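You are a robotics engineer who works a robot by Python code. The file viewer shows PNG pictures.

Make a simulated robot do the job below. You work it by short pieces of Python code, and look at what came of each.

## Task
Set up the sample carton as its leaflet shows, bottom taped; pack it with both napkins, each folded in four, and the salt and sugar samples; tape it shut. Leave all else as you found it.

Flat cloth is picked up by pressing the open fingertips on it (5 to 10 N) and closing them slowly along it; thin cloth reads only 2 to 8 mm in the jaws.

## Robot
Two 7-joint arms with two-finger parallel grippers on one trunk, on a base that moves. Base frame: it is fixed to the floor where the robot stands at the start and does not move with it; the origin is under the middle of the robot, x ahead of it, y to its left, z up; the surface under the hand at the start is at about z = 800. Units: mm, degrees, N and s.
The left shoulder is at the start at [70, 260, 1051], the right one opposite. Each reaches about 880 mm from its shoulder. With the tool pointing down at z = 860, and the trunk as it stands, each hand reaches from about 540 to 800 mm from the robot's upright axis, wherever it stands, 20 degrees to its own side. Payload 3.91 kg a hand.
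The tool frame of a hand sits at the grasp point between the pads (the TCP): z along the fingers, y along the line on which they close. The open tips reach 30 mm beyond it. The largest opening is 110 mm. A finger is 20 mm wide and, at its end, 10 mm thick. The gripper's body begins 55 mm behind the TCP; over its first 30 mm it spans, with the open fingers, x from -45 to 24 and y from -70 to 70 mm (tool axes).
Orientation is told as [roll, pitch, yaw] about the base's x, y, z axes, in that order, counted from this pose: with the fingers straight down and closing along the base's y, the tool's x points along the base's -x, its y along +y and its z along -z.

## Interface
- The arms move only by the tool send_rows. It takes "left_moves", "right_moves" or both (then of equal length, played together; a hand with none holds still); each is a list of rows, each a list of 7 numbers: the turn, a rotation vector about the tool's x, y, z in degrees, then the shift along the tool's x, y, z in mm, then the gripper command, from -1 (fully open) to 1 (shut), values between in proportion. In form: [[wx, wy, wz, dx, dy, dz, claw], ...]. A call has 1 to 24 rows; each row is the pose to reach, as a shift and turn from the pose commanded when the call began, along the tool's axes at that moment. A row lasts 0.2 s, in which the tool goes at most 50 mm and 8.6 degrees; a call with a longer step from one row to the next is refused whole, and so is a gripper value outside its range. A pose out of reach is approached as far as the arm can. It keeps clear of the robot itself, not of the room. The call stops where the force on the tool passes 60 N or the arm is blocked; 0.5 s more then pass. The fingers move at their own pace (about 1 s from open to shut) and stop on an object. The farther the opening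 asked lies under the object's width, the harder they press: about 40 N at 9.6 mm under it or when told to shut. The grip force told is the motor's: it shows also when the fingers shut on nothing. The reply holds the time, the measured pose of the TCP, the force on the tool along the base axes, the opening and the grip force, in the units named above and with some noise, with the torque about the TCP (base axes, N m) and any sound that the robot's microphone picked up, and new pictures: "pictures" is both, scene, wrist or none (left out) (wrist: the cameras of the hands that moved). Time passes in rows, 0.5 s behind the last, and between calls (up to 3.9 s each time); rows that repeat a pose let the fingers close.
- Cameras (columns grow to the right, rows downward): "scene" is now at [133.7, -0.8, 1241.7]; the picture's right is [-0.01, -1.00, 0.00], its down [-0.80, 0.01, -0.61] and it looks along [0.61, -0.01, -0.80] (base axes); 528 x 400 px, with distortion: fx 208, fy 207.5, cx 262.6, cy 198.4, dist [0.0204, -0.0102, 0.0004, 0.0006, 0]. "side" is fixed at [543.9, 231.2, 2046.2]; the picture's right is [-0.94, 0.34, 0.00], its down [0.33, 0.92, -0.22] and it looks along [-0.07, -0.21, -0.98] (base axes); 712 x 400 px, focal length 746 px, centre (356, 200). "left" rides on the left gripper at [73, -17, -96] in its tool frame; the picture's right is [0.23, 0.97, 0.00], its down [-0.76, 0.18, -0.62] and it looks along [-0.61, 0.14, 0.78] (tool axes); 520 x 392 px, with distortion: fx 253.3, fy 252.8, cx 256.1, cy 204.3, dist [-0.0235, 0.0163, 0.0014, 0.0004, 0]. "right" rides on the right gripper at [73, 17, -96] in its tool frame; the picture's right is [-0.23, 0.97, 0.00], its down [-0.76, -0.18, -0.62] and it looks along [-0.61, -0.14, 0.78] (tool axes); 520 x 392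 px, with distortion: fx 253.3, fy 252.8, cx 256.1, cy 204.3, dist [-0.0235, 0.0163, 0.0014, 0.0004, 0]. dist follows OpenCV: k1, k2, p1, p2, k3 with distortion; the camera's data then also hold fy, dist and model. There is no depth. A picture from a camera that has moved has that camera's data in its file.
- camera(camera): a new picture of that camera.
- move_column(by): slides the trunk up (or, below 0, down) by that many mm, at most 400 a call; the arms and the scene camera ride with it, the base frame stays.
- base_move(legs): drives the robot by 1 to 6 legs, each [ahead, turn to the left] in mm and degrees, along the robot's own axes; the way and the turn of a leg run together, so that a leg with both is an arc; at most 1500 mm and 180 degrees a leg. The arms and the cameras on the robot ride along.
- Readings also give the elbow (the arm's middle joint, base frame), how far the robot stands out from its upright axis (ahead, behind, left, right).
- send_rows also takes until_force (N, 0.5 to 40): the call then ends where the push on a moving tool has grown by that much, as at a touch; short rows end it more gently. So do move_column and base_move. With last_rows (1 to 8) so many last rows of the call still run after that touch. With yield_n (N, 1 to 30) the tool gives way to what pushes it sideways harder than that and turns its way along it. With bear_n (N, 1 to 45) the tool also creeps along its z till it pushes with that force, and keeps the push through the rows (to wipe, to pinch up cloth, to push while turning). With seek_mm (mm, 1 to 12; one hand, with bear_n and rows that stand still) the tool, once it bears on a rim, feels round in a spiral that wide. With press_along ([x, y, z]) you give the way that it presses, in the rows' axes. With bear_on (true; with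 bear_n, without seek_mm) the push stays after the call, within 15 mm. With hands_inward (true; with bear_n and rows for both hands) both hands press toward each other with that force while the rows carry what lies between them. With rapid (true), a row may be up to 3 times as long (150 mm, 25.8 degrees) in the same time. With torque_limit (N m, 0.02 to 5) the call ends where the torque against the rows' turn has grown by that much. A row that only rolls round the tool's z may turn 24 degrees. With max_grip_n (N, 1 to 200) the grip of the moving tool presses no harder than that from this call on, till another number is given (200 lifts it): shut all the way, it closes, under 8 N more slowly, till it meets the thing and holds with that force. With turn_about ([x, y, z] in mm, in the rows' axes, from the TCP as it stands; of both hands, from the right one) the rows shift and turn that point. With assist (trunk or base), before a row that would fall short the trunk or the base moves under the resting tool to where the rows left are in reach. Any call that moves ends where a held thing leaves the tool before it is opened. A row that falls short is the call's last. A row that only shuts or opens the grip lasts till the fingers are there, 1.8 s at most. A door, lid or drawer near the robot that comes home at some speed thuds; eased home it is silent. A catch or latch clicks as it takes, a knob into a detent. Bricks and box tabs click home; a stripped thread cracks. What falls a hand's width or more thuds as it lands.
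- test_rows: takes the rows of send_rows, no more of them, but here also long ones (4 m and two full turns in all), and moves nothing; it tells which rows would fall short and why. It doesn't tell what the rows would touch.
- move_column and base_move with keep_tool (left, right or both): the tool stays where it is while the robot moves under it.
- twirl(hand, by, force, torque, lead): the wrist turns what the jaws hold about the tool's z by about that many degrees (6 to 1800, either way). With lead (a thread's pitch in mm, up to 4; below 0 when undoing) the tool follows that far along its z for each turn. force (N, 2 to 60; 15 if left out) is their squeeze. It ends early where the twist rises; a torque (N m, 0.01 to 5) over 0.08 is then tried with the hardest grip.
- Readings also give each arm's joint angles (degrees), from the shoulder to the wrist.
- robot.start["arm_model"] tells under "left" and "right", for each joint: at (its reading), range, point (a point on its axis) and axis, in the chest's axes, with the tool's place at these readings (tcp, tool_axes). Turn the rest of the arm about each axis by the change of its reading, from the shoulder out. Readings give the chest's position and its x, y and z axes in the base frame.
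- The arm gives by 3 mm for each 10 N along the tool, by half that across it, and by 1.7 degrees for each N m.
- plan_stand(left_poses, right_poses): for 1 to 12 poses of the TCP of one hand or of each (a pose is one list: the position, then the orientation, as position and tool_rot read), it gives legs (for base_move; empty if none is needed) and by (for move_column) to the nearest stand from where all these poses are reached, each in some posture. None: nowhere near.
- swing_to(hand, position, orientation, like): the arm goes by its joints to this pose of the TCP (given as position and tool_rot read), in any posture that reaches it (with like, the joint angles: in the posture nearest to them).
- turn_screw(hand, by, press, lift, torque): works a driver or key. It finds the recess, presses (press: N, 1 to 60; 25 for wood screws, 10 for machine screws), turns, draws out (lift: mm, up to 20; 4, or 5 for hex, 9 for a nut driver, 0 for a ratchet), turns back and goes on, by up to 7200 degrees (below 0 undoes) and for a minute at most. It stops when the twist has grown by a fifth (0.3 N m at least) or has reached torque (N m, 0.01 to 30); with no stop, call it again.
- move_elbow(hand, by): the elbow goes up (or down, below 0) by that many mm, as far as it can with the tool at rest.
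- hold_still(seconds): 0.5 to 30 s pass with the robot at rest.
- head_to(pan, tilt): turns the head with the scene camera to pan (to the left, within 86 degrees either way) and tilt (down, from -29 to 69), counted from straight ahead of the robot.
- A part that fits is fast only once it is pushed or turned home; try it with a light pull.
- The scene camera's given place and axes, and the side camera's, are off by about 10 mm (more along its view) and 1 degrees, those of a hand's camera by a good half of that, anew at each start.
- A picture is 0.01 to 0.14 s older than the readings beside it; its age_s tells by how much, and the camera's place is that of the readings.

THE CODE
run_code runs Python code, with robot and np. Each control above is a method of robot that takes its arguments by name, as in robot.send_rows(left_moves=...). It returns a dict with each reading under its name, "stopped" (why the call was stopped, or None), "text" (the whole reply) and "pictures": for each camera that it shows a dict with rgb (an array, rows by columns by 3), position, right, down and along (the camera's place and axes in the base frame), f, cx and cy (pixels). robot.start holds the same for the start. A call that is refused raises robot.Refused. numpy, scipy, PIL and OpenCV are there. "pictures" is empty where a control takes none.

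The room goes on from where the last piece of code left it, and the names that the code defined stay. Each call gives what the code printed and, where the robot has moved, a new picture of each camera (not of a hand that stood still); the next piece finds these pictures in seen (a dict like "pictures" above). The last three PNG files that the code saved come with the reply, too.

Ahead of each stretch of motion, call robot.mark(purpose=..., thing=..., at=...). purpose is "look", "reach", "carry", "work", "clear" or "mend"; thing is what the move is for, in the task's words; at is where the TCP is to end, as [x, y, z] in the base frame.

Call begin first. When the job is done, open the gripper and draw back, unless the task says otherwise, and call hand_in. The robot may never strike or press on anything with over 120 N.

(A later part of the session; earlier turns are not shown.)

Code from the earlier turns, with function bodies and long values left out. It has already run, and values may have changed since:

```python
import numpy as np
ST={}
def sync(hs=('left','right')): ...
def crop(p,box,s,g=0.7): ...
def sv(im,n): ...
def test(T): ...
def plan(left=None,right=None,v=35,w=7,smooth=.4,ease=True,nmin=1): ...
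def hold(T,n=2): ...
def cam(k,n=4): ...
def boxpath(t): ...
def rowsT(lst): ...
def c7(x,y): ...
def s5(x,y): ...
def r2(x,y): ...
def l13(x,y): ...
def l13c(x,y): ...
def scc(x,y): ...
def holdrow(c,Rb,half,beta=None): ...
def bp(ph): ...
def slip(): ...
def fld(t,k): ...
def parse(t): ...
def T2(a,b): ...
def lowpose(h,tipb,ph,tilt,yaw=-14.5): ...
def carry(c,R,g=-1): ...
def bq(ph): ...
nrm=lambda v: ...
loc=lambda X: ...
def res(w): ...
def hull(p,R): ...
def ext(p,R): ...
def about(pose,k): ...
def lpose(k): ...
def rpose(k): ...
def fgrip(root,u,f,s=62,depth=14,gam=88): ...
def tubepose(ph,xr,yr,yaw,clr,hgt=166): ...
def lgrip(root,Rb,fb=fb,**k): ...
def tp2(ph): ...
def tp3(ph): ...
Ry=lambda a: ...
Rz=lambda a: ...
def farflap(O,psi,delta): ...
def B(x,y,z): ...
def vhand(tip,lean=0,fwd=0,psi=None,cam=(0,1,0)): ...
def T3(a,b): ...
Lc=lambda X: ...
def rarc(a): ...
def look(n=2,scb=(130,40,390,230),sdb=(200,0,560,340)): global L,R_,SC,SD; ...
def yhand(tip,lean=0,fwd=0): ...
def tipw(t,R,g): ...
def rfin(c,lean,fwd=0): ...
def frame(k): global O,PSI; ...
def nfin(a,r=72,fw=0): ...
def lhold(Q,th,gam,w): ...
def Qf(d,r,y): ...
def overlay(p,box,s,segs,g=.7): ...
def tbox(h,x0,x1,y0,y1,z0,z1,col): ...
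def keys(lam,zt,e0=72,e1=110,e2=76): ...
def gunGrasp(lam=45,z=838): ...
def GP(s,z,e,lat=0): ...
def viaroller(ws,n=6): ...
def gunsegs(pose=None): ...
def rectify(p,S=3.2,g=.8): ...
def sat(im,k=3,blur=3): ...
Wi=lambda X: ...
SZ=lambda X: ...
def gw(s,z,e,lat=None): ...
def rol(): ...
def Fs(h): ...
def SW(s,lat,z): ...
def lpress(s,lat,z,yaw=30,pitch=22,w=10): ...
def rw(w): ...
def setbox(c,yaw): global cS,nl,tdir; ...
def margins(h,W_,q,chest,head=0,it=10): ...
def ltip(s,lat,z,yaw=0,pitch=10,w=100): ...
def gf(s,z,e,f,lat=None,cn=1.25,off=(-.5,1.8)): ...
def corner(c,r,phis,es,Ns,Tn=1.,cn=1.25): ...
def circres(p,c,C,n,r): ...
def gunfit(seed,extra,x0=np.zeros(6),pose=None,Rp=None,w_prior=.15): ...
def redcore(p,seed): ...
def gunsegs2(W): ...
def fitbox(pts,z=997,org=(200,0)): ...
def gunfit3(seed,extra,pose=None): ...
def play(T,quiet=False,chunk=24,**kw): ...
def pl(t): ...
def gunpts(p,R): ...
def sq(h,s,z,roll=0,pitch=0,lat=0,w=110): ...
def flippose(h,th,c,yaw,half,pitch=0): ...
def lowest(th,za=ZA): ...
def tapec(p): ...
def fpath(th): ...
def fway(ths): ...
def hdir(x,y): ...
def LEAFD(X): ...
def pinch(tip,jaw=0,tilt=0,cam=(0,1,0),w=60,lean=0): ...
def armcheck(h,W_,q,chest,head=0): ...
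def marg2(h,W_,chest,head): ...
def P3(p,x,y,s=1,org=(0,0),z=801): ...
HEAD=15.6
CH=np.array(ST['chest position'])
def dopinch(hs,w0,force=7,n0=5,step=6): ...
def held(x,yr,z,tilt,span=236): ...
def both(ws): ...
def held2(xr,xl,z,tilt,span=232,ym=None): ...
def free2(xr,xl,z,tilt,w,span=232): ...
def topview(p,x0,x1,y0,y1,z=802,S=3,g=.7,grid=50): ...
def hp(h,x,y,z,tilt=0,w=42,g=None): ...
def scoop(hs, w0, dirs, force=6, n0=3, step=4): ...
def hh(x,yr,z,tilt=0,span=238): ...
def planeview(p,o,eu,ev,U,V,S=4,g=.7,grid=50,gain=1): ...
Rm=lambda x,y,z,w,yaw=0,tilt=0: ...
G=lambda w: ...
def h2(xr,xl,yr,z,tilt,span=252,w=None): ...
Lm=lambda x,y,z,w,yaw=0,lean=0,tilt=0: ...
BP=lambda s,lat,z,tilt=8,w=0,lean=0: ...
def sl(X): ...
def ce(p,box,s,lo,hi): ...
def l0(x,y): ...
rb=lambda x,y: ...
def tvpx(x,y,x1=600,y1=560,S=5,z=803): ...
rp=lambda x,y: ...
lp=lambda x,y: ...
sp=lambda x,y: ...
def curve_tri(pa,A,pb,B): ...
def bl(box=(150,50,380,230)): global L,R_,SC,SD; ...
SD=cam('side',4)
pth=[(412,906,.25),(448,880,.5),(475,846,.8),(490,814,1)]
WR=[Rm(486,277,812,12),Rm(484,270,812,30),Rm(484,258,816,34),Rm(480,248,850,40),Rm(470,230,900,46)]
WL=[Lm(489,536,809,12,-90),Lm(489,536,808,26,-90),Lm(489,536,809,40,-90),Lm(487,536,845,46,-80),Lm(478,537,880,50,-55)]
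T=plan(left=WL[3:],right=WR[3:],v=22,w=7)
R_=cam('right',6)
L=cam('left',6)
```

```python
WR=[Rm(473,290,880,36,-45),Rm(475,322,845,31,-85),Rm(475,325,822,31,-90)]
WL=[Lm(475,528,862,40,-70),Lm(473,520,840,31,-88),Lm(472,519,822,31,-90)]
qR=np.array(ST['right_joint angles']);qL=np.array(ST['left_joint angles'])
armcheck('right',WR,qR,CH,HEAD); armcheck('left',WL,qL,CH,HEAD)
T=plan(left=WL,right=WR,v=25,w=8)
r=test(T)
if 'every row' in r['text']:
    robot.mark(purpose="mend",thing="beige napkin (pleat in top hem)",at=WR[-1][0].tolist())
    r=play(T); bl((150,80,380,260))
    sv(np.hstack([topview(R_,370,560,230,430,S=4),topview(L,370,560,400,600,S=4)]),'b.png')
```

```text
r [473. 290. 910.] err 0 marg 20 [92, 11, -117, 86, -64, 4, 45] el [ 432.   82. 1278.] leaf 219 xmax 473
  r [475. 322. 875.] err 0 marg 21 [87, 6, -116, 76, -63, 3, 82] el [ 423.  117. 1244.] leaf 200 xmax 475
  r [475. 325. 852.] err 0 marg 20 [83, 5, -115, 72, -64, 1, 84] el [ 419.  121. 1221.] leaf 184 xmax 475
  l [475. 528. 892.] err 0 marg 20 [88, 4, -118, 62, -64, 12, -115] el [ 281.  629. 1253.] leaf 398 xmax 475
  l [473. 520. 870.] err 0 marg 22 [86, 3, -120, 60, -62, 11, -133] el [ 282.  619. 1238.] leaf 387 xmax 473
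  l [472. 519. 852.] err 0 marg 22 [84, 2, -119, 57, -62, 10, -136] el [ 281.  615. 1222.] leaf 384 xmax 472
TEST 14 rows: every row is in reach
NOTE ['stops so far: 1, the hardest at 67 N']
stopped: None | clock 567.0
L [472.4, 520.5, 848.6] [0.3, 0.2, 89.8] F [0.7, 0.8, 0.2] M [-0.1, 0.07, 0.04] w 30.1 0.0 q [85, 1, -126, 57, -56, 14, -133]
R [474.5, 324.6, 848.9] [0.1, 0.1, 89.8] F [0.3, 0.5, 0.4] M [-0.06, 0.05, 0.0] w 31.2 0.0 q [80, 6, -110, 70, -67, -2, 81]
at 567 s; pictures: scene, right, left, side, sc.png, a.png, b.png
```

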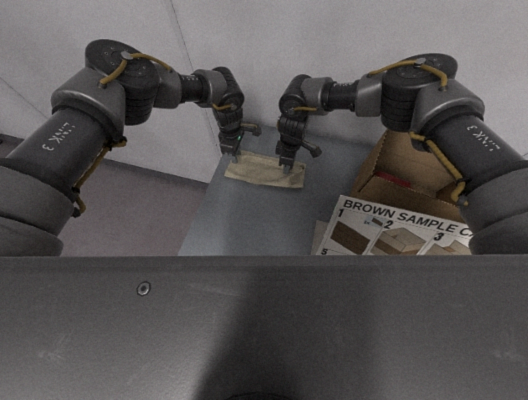

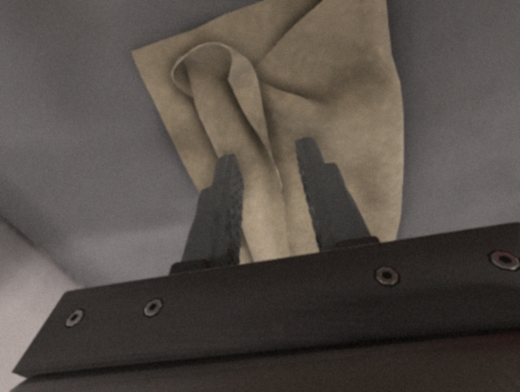

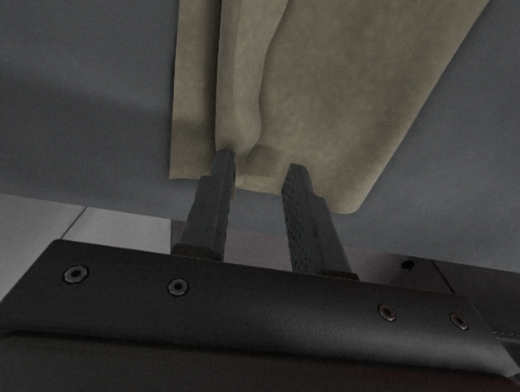

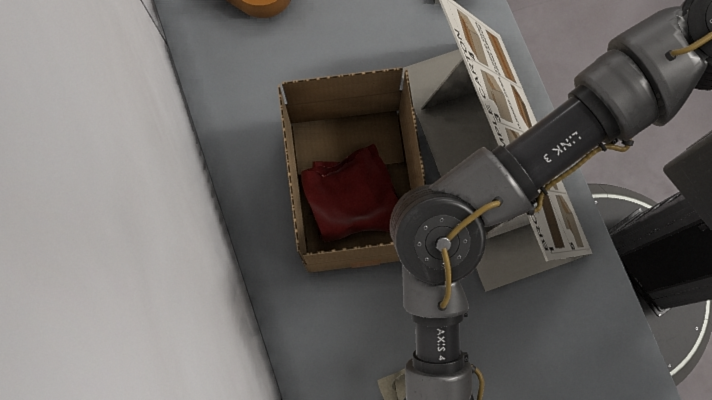

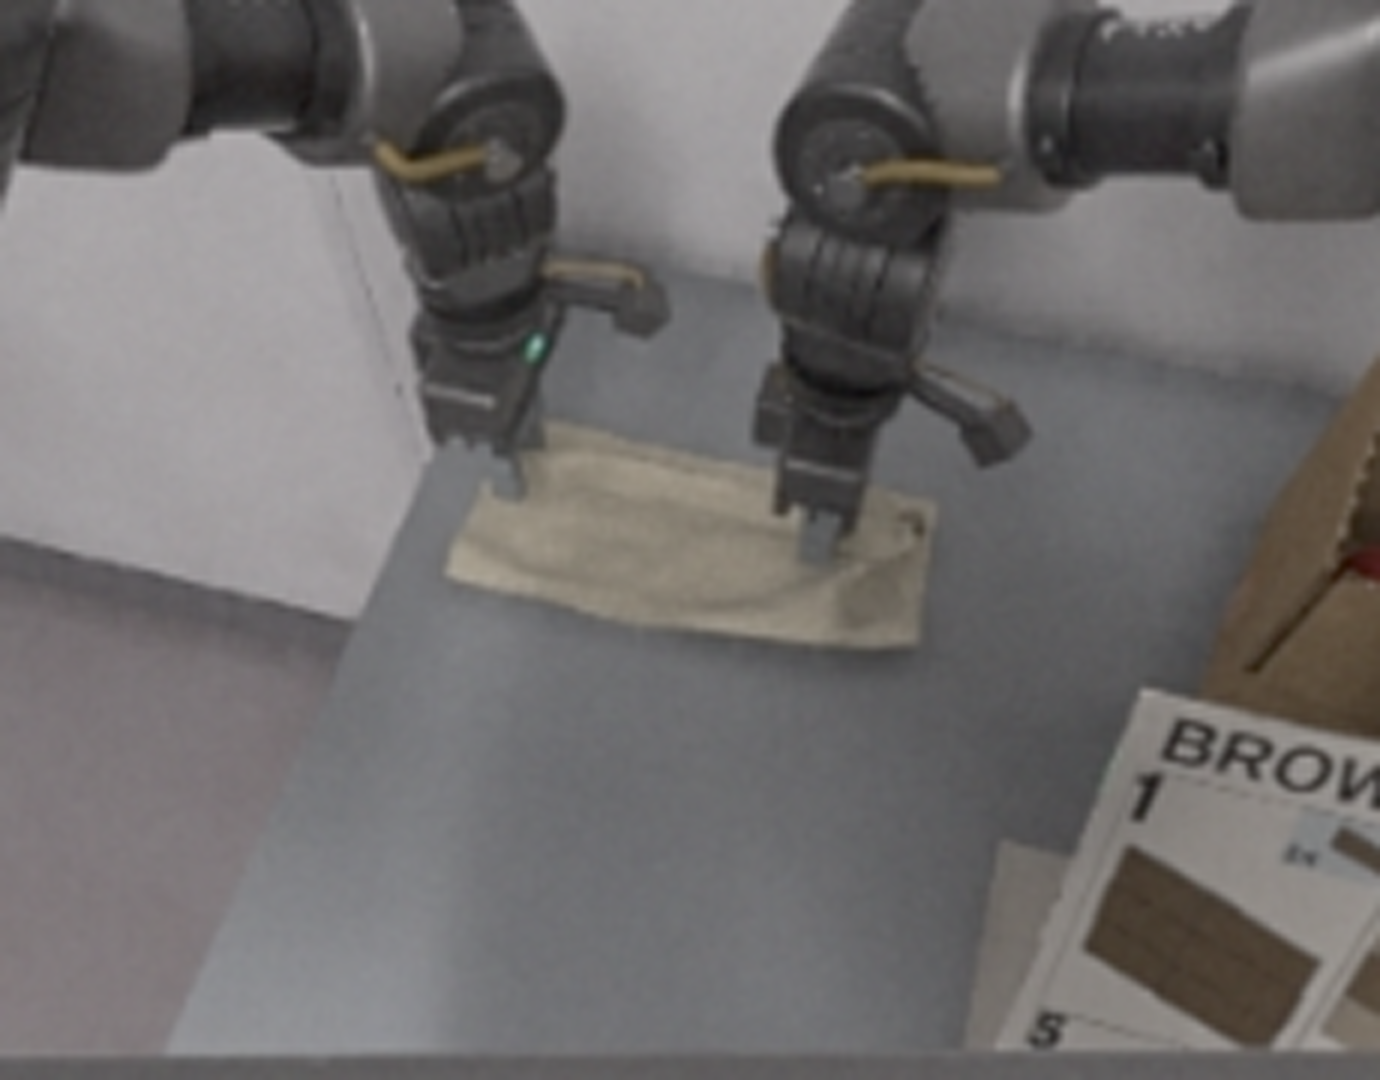

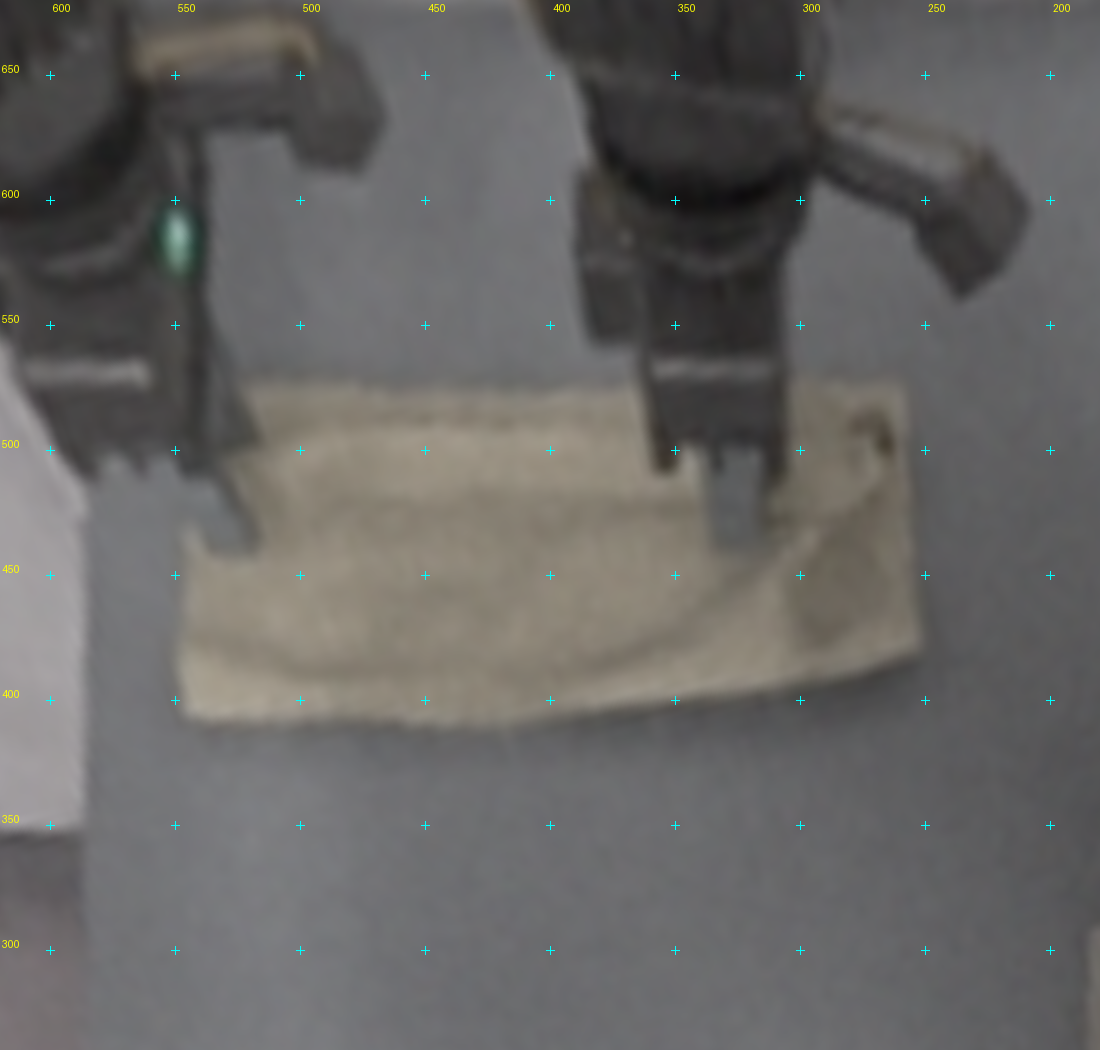

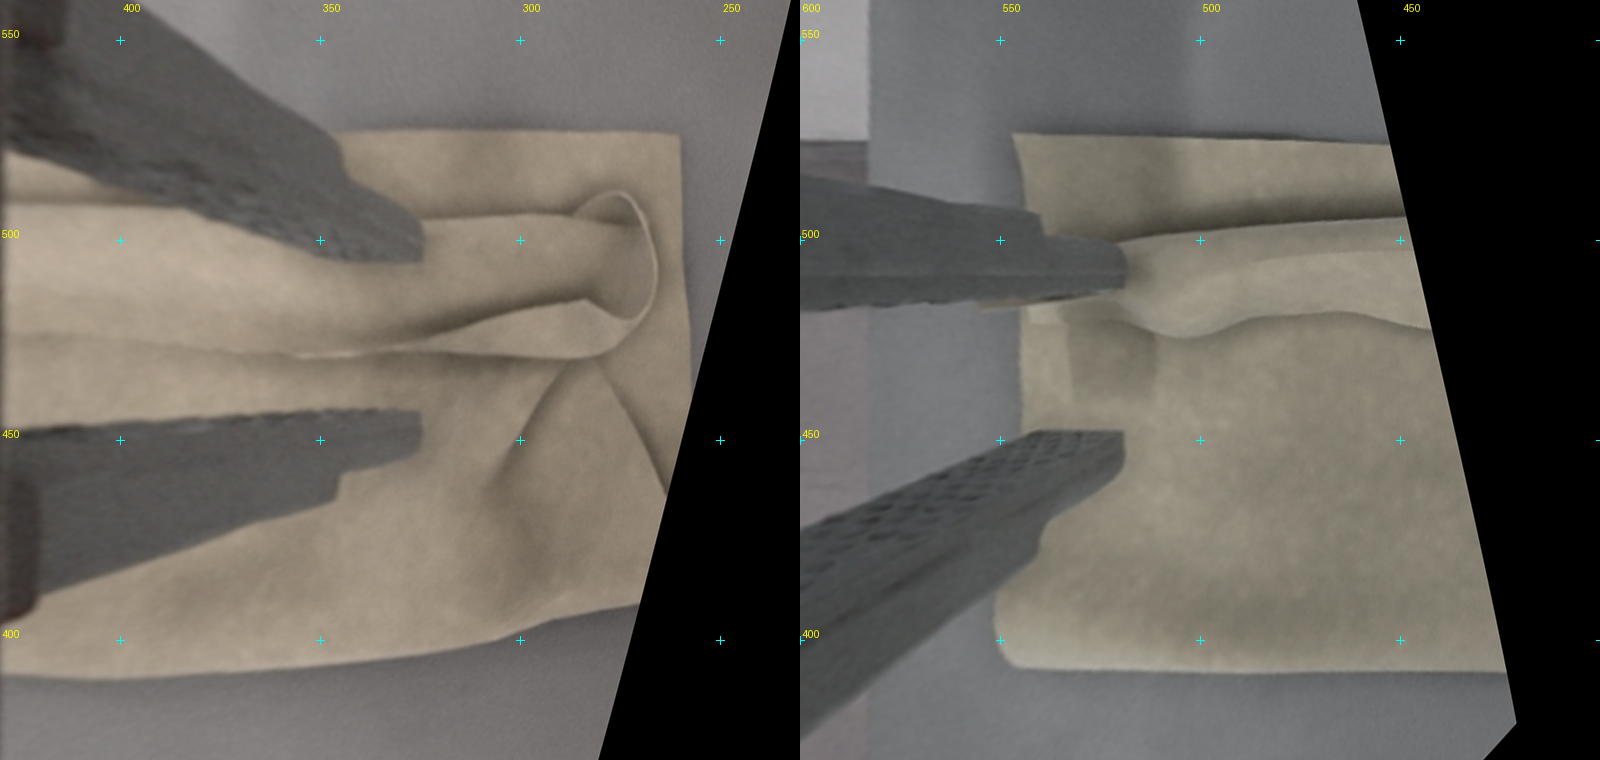

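```python
def SP(xn,w,y,z,lean=1.5): return pinch((xn+w/2+5,y,z+(w/2+5)*np.sin(np.radians(lean))),jaw=-90,cam=(1,0,0),w=w,lean=lean)
yl,yr=519,318
WL=[SP(451,28,yl,838),SP(436,15,yl,838),SP(431,14,yl,824),SP(431,14,yl,809)]
WR=[SP(454,28,yr+4,838),SP(436,15,yr,838),SP(431,14,yr,824),SP(431,14,yr,808)]
robot.mark(purpose="mend",thing="beige napkin (hem turned back)",at=WR[-1][0].tolist())
r=play(plan(left=WL,right=WR,v=14,w=7))
L=cam('left',2);R_=cam('right',2)
sv(np.hstack([topview(R_,370,560,230,430,S=4),topview(L,370,560,400,600,S=4)]),'b.png')
```

```text
NOTE ['stops so far: 1, the hardest at 67 N']
stopped: None | clock 569.2
L [442.8, 520.3, 836.2] [-1.2, 0.3, 89.8] F [0.8, 0.4, 0.5] M [-0.06, 0.09, 0.03] w 15.0 0.2 q [84, 6, -124, 69, -55, 6, -129]
R [442.1, 317.3, 835.7] [-1.5, 0.0, 89.8] F [0.4, 0.2, 0.4] M [-0.03, 0.06, -0.01] w 14.2 0.0 q [79, 7, -112, 79, -66, -8, 88]
at 569 s; pictures: scene, right, left, side, b.png
```

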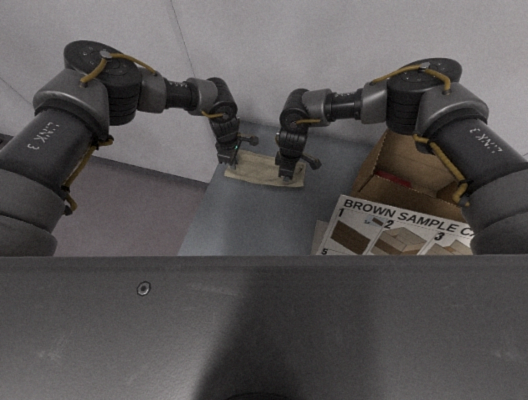

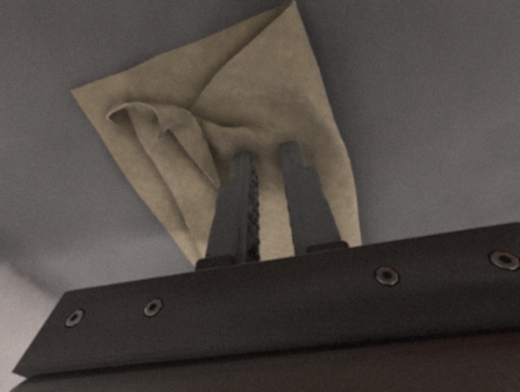

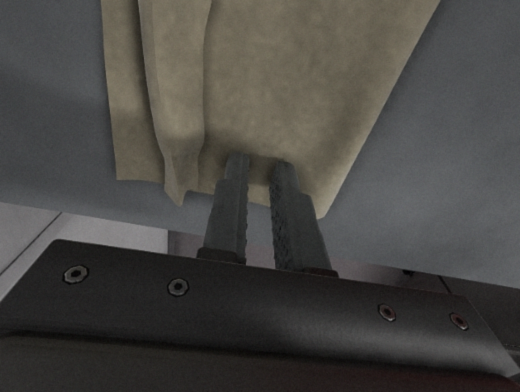

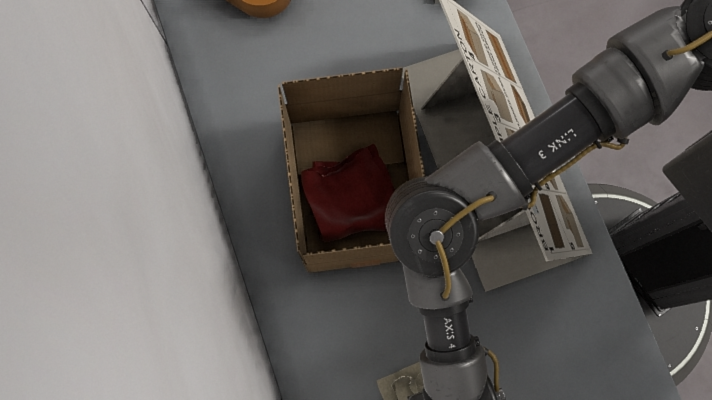

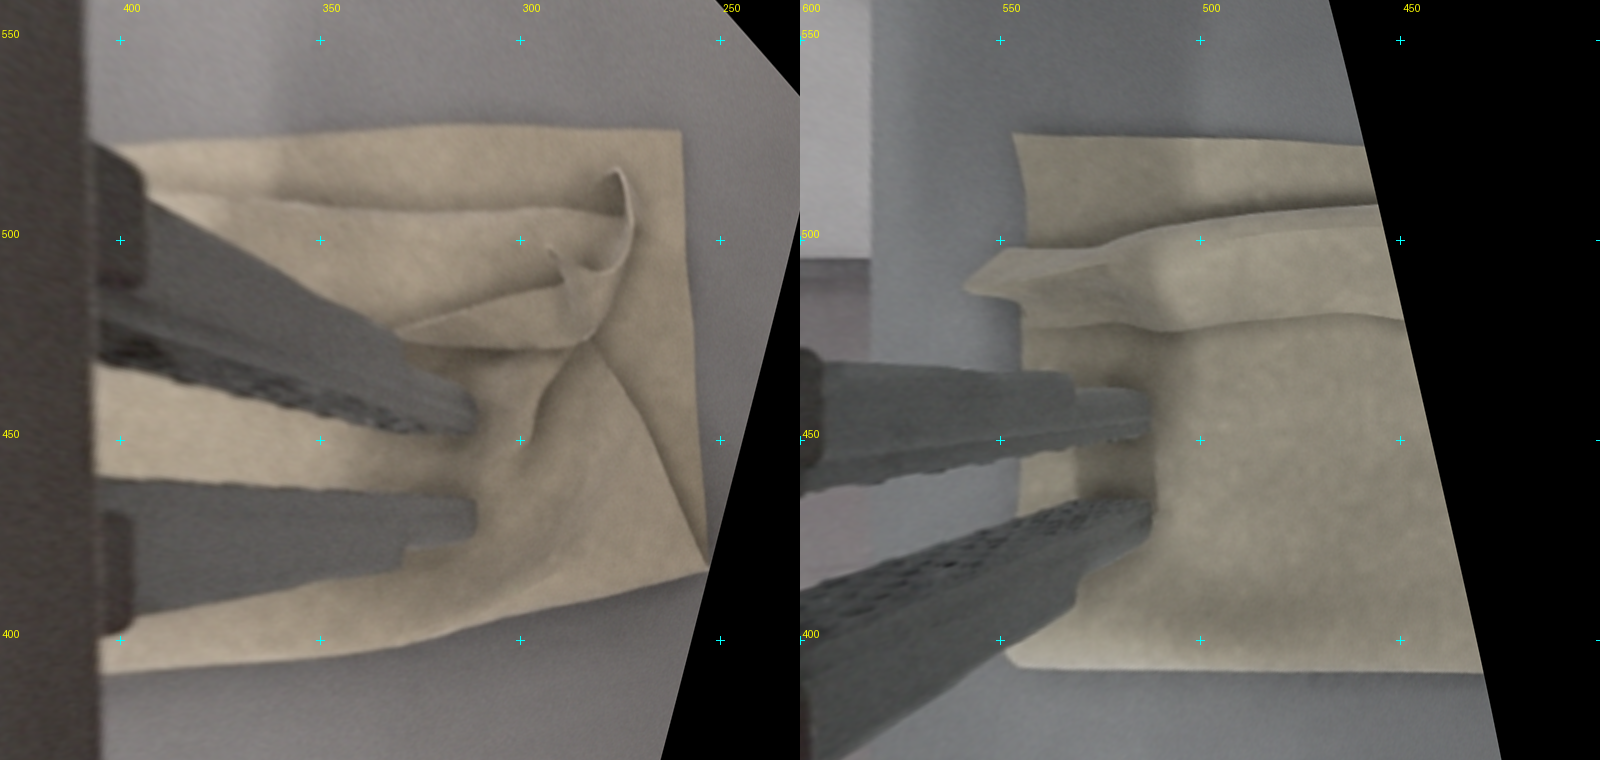

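```python
ws=np.linspace(14,96,13)
TL=[SP(431,14,yl,808)]*3+[SP(431-12*(w-14)/82,w,yl,808) for w in ws[1:]]
TR=[SP(431,14,yr,807)]*3+[SP(431-15*(w-14)/82,w,yr,807) for w in ws[1:]]
r=play(hold({'left':TL,'right':TR},1),bear_n=3)
sync()
L=cam('left',2);R_=cam('right',2);SC=cam('scene',3)
sv(np.hstack([topview(R_,370,570,230,430,S=4),topview(L,370,570,400,600,S=4)]),'b.png'); sv(topview(SC,330,600,200,600,S=3),'a.png')
```

```text
NOTE ['stops so far: 1, the hardest at 67 N']
stopped: None | clock 572.9
L [471.2, 519.6, 832.5] [-0.9, 0.2, 89.8] F [-0.3, 0.7, 3.8] M [-0.05, 0.29, 0.02] w 95.8 0.1 q [83, 1, -126, 57, -55, 12, -133]
R [467.0, 317.4, 835.2] [-1.4, 0.0, 89.8] F [0.1, 0.4, 0.7] M [-0.07, 0.03, -0.02] w 95.8 0.0 q [80, 7, -112, 73, -65, -5, 83]
at 573 s; pictures: scene, right, left, side, b.png, a.png
```

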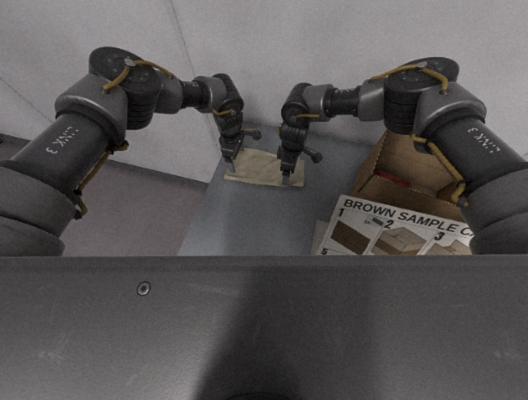

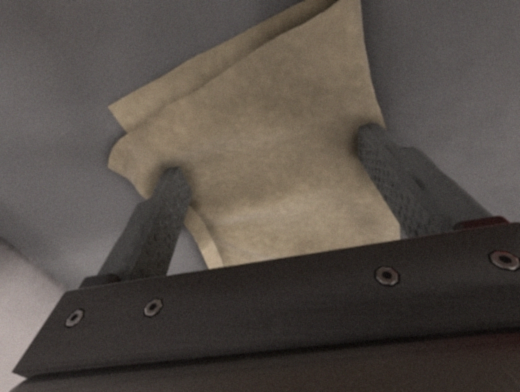

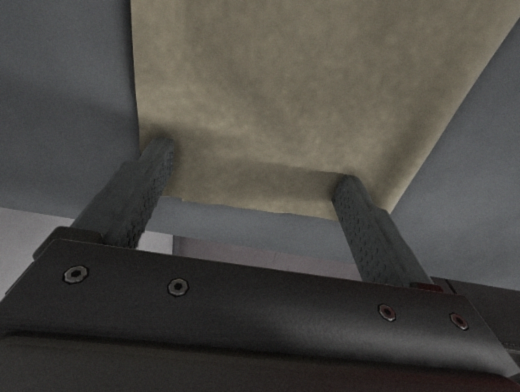

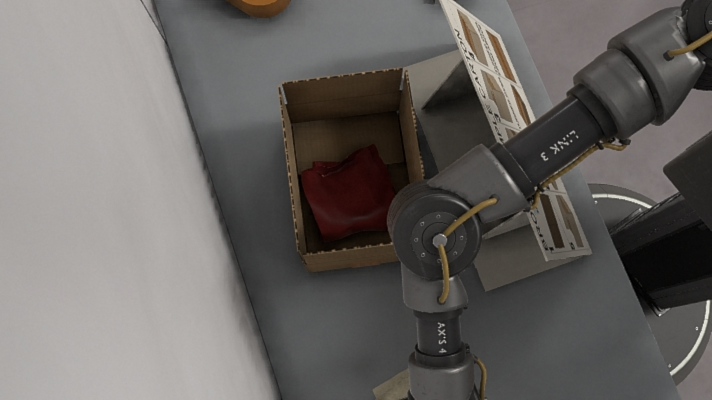

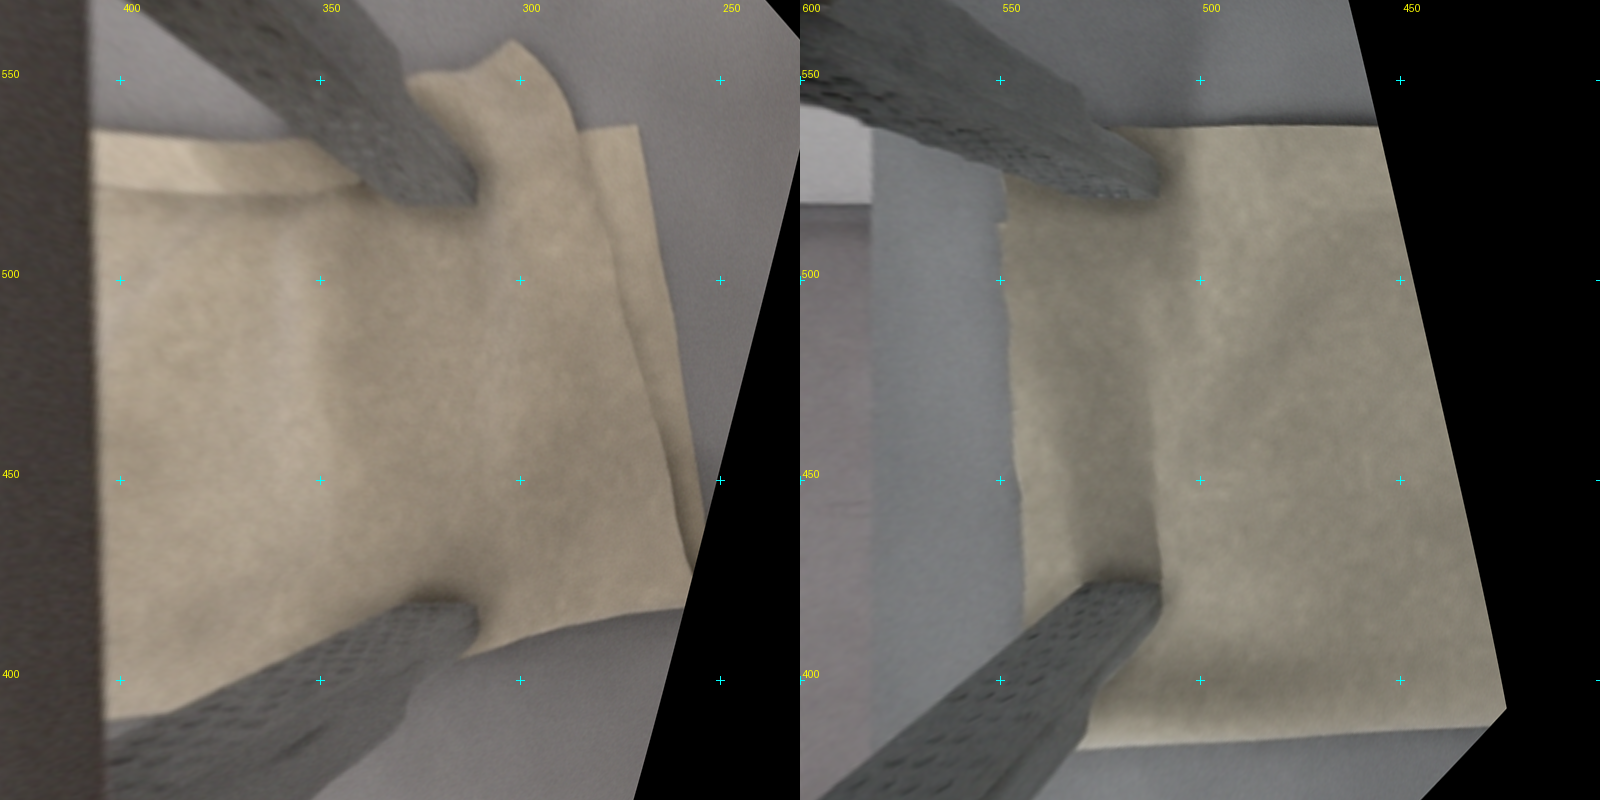

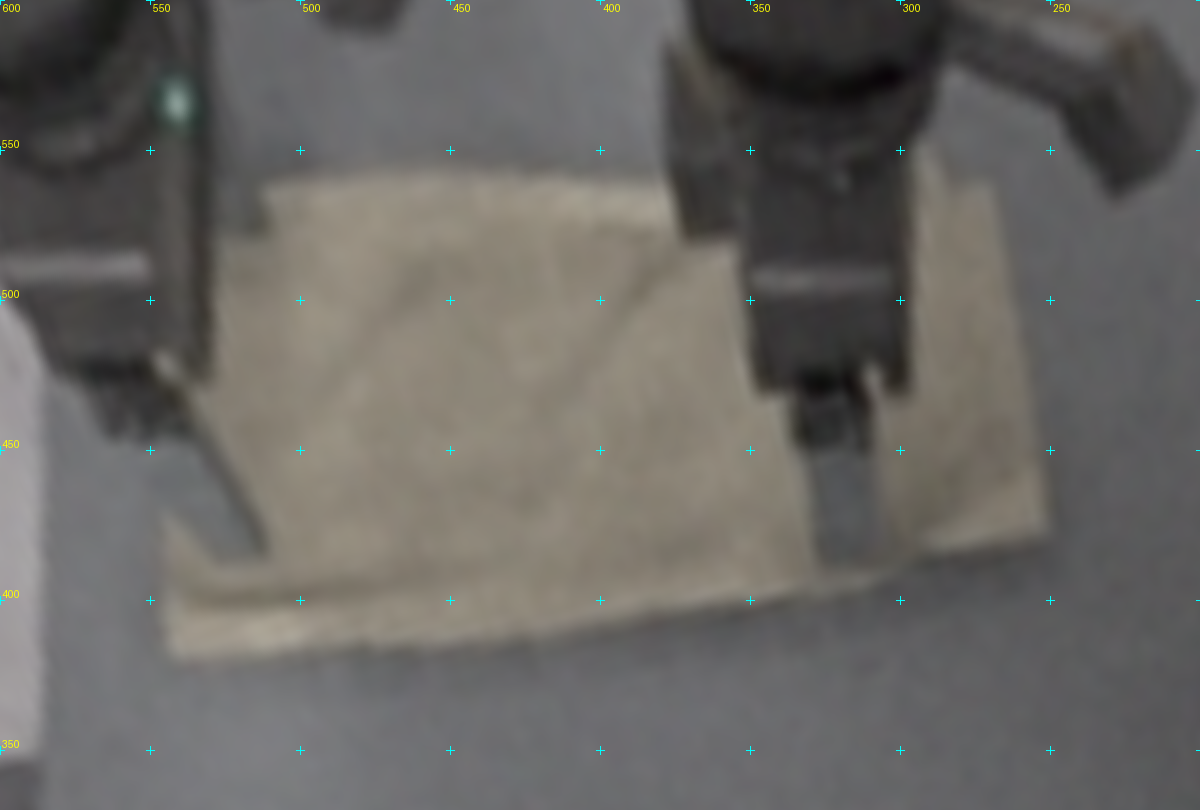

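```python
WR=[Rm(467,317,840,90,-88),Rm(460,260,930,70,-50),Rm(445,170,1040,56,-5),Rm(440,140,1060,52,0)]
WL=[Lm(470,520,835,90,-88),Lm(464,526,856,70,-55),Lm(458,532,856,50,-15),Lm(455,533,845,44,3)]
T=plan(left=WL,right=WR,v=36,w=8)
r=test(T)
if 'every row' in r['text']:
    robot.mark(purpose="reach",thing="beige napkin (left end)",at=WL[-1][0].tolist())
    r=play(T)
    L=cam('left',3);SC=cam('scene',4);SD=cam('side',3)
    sv(np.hstack([topview(L,350,580,400,600,S=4),topview(SD,350,580,220,400,S=4)]),'b.png'); sv(topview(SC,330,600,200,600,S=3),'a.png')
```

```text
TEST 16 rows: every row is in reach
NOTE ['stops so far: 1, the hardest at 67 N']
stopped: None | clock 576.5
L [454.7, 533.3, 874.1] [-0.1, 0.3, -176.8] F [0.4, 0.4, 0.6] M [-0.05, 0.04, 0.03] w 43.7 0.1 q [80, 9, -102, 63, -73, -3, -48]
R [441.0, 140.6, 1090.9] [0.2, -0.2, 180.0] F [0.3, 0.4, 0.5] M [-0.05, 0.06, 0.0] w 53.8 0.0 q [117, 35, -116, 118, -72, 15, 5]
at 576 s; pictures: scene, right, left, side, b.png, a.png
```

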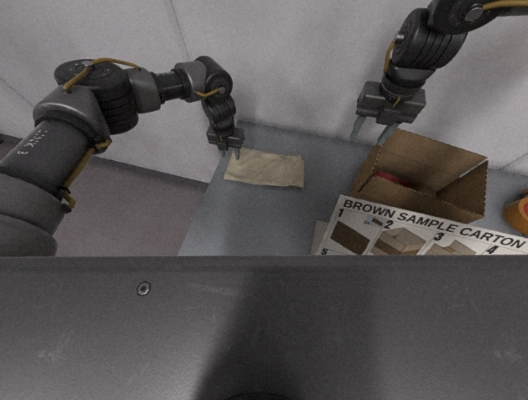

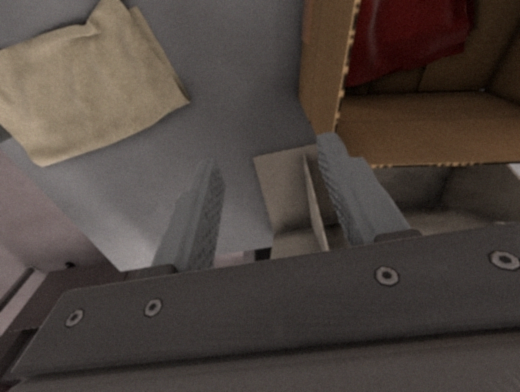

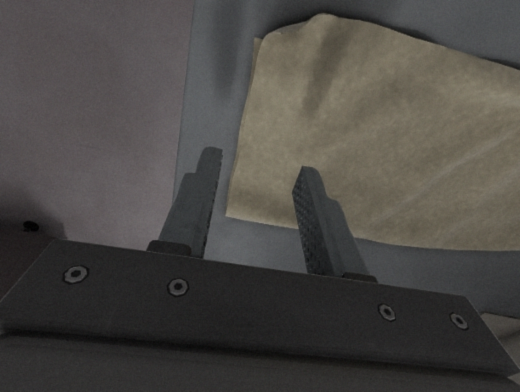

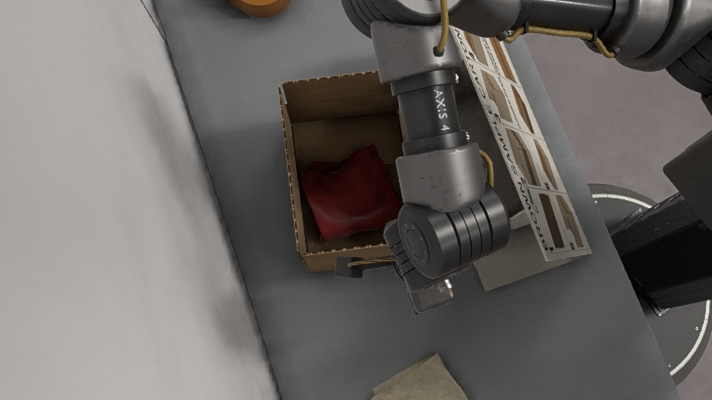

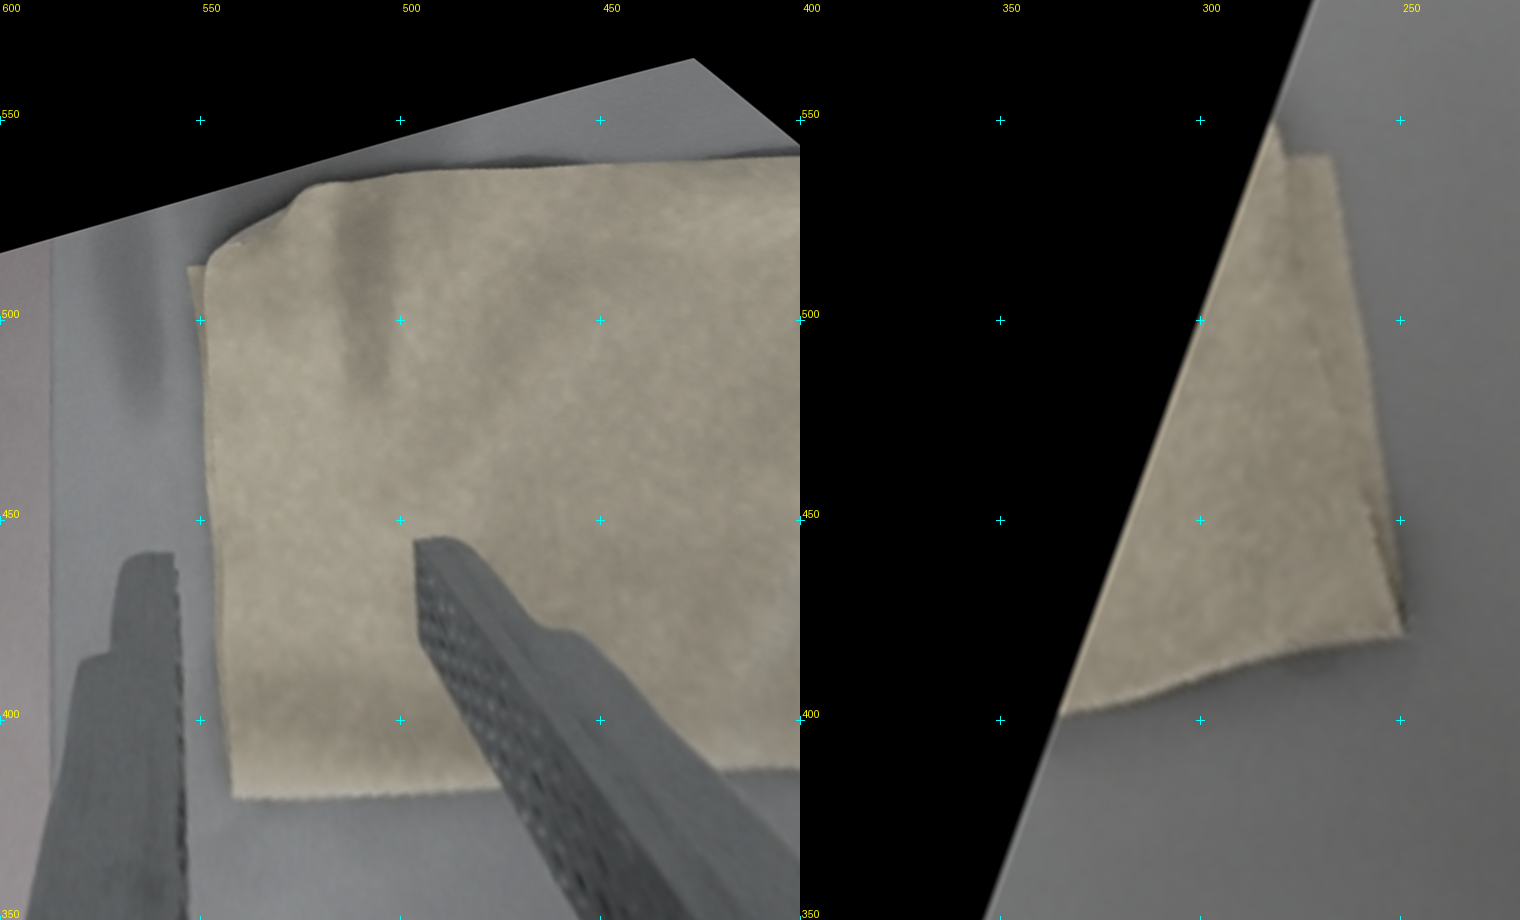

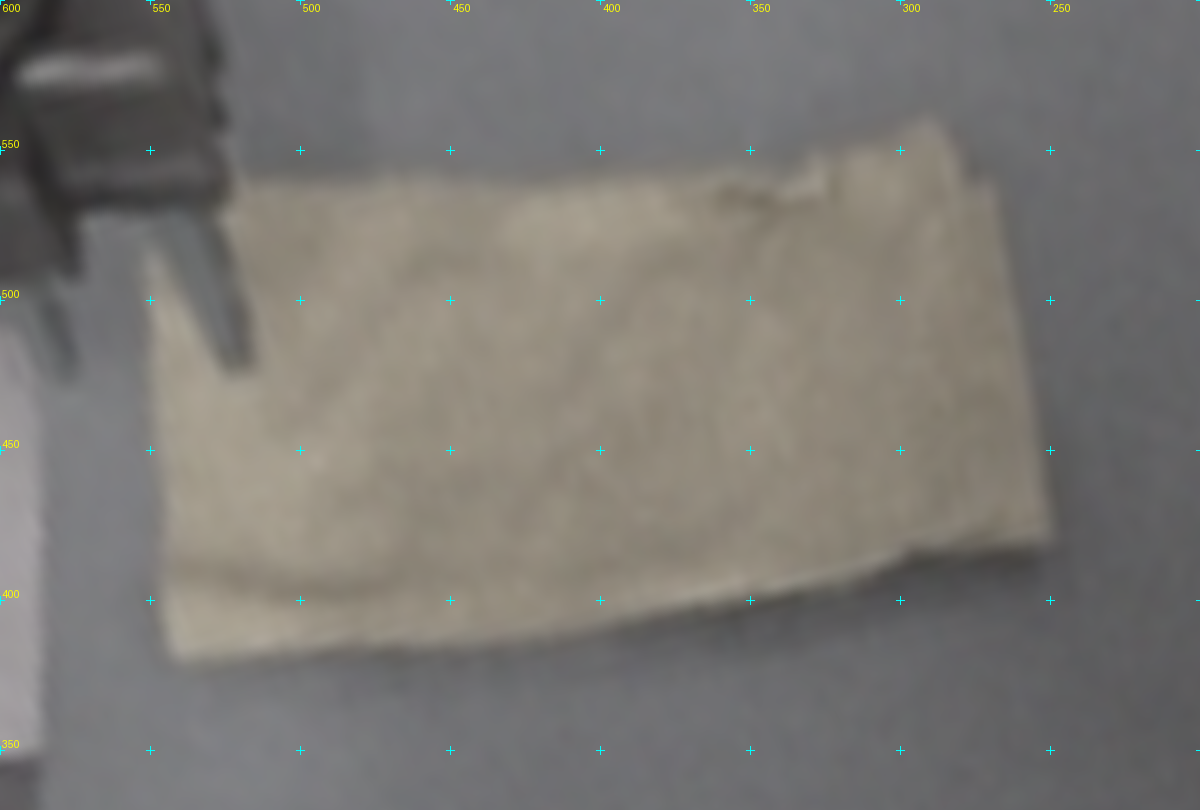

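```python
W0=Lm(455,532,807,44,3)
arc=[(458,503,825,3,0),(461,484,862,4,0),(465,446,896,5,0),(470,403,906,6,-1),(475,356,887,7,-2),(479,318,850,8,-3),(481,297,818,9,-4)]
WA=[G(Lm(x,y,z,0,yw,ln)) for x,y,z,yw,ln in arc]
qL=np.array(ST['left_joint angles'])
armcheck('left',[W0]+WA+[Lm(486,247,826,26,9,-15)],qL,CH,HEAD)
```

```text
l [455. 532. 837.] err 0 marg 20 [81, 6, -114, 61, -64, 4, -45] el [ 271.  639. 1205.] leaf 392 xmax 455
  l [458. 503. 855.] err 0 marg 19 [83, 3, -114, 62, -65, 5, -41] el [ 279.  622. 1219.] leaf 369 xmax 458
  l [461. 484. 892.] err 0 marg 19 [88, 1, -117, 66, -65, 9, -35] el [ 285.  612. 1252.] leaf 356 xmax 461
  l [465. 446. 926.] err 0 marg 19 [92, -3, -118, 67, -65, 13, -28] el [ 292.  584. 1280.] leaf 328 xmax 465
  l [470. 404. 936.] err 0 marg 15 [93, -8, -117, 64, -65, 15, -25] el [ 295.  550. 1284.] leaf 300 xmax 470
  l [475. 357. 917.] err 0 marg 8 [89, -15, -116, 54, -66, 15, -27] el [ 295.  506. 1258.] leaf 272 xmax 475
  l [479. 320. 880.] err 4 marg 3 [79, -20, -105, 38, -72, 4, -38] el [ 284.  467. 1206.] leaf 253 xmax 478
  l [481. 299. 848.] err 13 marg 3 [59, -20, -47, 29, -73, -54, -72] el [ 256.  466. 1121.] leaf 242 xmax 480
  l [485. 255. 855.] err 10 marg 3 [75, -20, -105, 40, -58, 7, -34] el [ 278.  465. 1183.] leaf 235 xmax 482
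at 576 s; pictures: none, as the robot has not moved
```

```python
for tl in (10,16,22):
    print('tilt',tl)
    WA=[G(Lm(x,y,z,0,yw,ln,tl*min(1,i/5))) for i,(x,y,z,yw,ln) in enumerate(arc)]
    print(margins('left',[W0]+WA+[Lm(483,275,814,26,9,-10,tl),Lm(486,240,814,26,9,-15,tl)],qL,CH,HEAD))
for tl in (0,10,16):
    print('right tilt',tl)
    WA=[Rm(484,275,807,44,9),Rm(479,318,850,0,8),Rm(470,403,906,0,6,tl/2),Rm(461,484,862,0,4,tl),Rm(457,510,818,0,3,tl),pinch((455,560,814),jaw=3,tilt=tl,cam=(1,0,0),lean=15)]
    print(margins('right',WA,np.array(ST['right_joint angles']),CH,HEAD))
```

```text
tilt 10
[20, 19, 20, 20, 18, 13, 8, 5, 7, 5]
tilt 16
[20, 19, 20, 20, 20, 15, 11, 9, 10, 9]
tilt 22
[20, 19, 21, 20, 20, 16, 13, 12, 13, 11]
right tilt 0
[21, 20, 17, -10, -43, -36]
right tilt 10
[21, 20, 18, 4, -6, 4]
right tilt 16
[21, 20, 18, 5, 4, 6]
at 576 s; pictures: none, as the robot has not moved
```

```python
robot.mark(purpose="reach",thing="beige napkin (left end)",at=W0[0].tolist())
r=play(plan(left=[W0],v=14),quiet=True)
r=scoop(['left'],44,{'left':(np.sin(np.radians(3)),-np.cos(np.radians(3)),0)},force=7)
sync(['left'])
WA=[G(Lm(x,y,z,0,yw,ln,17*min(1,i/5))) for i,(x,y,z,yw,ln) in enumerate(arc)]
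robot.mark(purpose="work",thing="beige napkin (second fold)",at=WA[-1][0].tolist())
r=play(plan(left=WA[:2],v=16))
L=cam('left',3);SC=cam('scene',4);R_=cam('right',3)
sv(crop(SC,(180,110,330,210),8),'sc.png'); sv(crop(R_,(0,0,220,180),5),'r.png')
```

```text
NOTE ['stops so far: 1, the hardest at 67 N']
NOTE ['left_mean force: [0.97, 2.2, 7.42]', 'right_mean force: [0.26, 0.27, 0.53]', 'stops so far: 1, the hardest at 67 N']
stopped: None | clock 580.9
L [457.0, 512.6, 831.4] [-0.1, 0.5, -176.8] F [1.0, 2.3, 7.5] M [-0.11, 0.16, 0.01] w 7.7 8.4 q [76, 4, -104, 56, -69, -4, -50]
NOTE ['stops so far: 1, the hardest at 67 N']
stopped: None | clock 582.8
L [459.1, 482.6, 889.3] [-0.2, 3.3, -176.1] F [0.8, 0.7, 0.3] M [-0.11, 0.13, 0.01] w 2.9 40.2 q [81, 5, -101, 67, -73, -6, -40]
at 583 s; pictures: scene, left, side, sc.png, r.png
```

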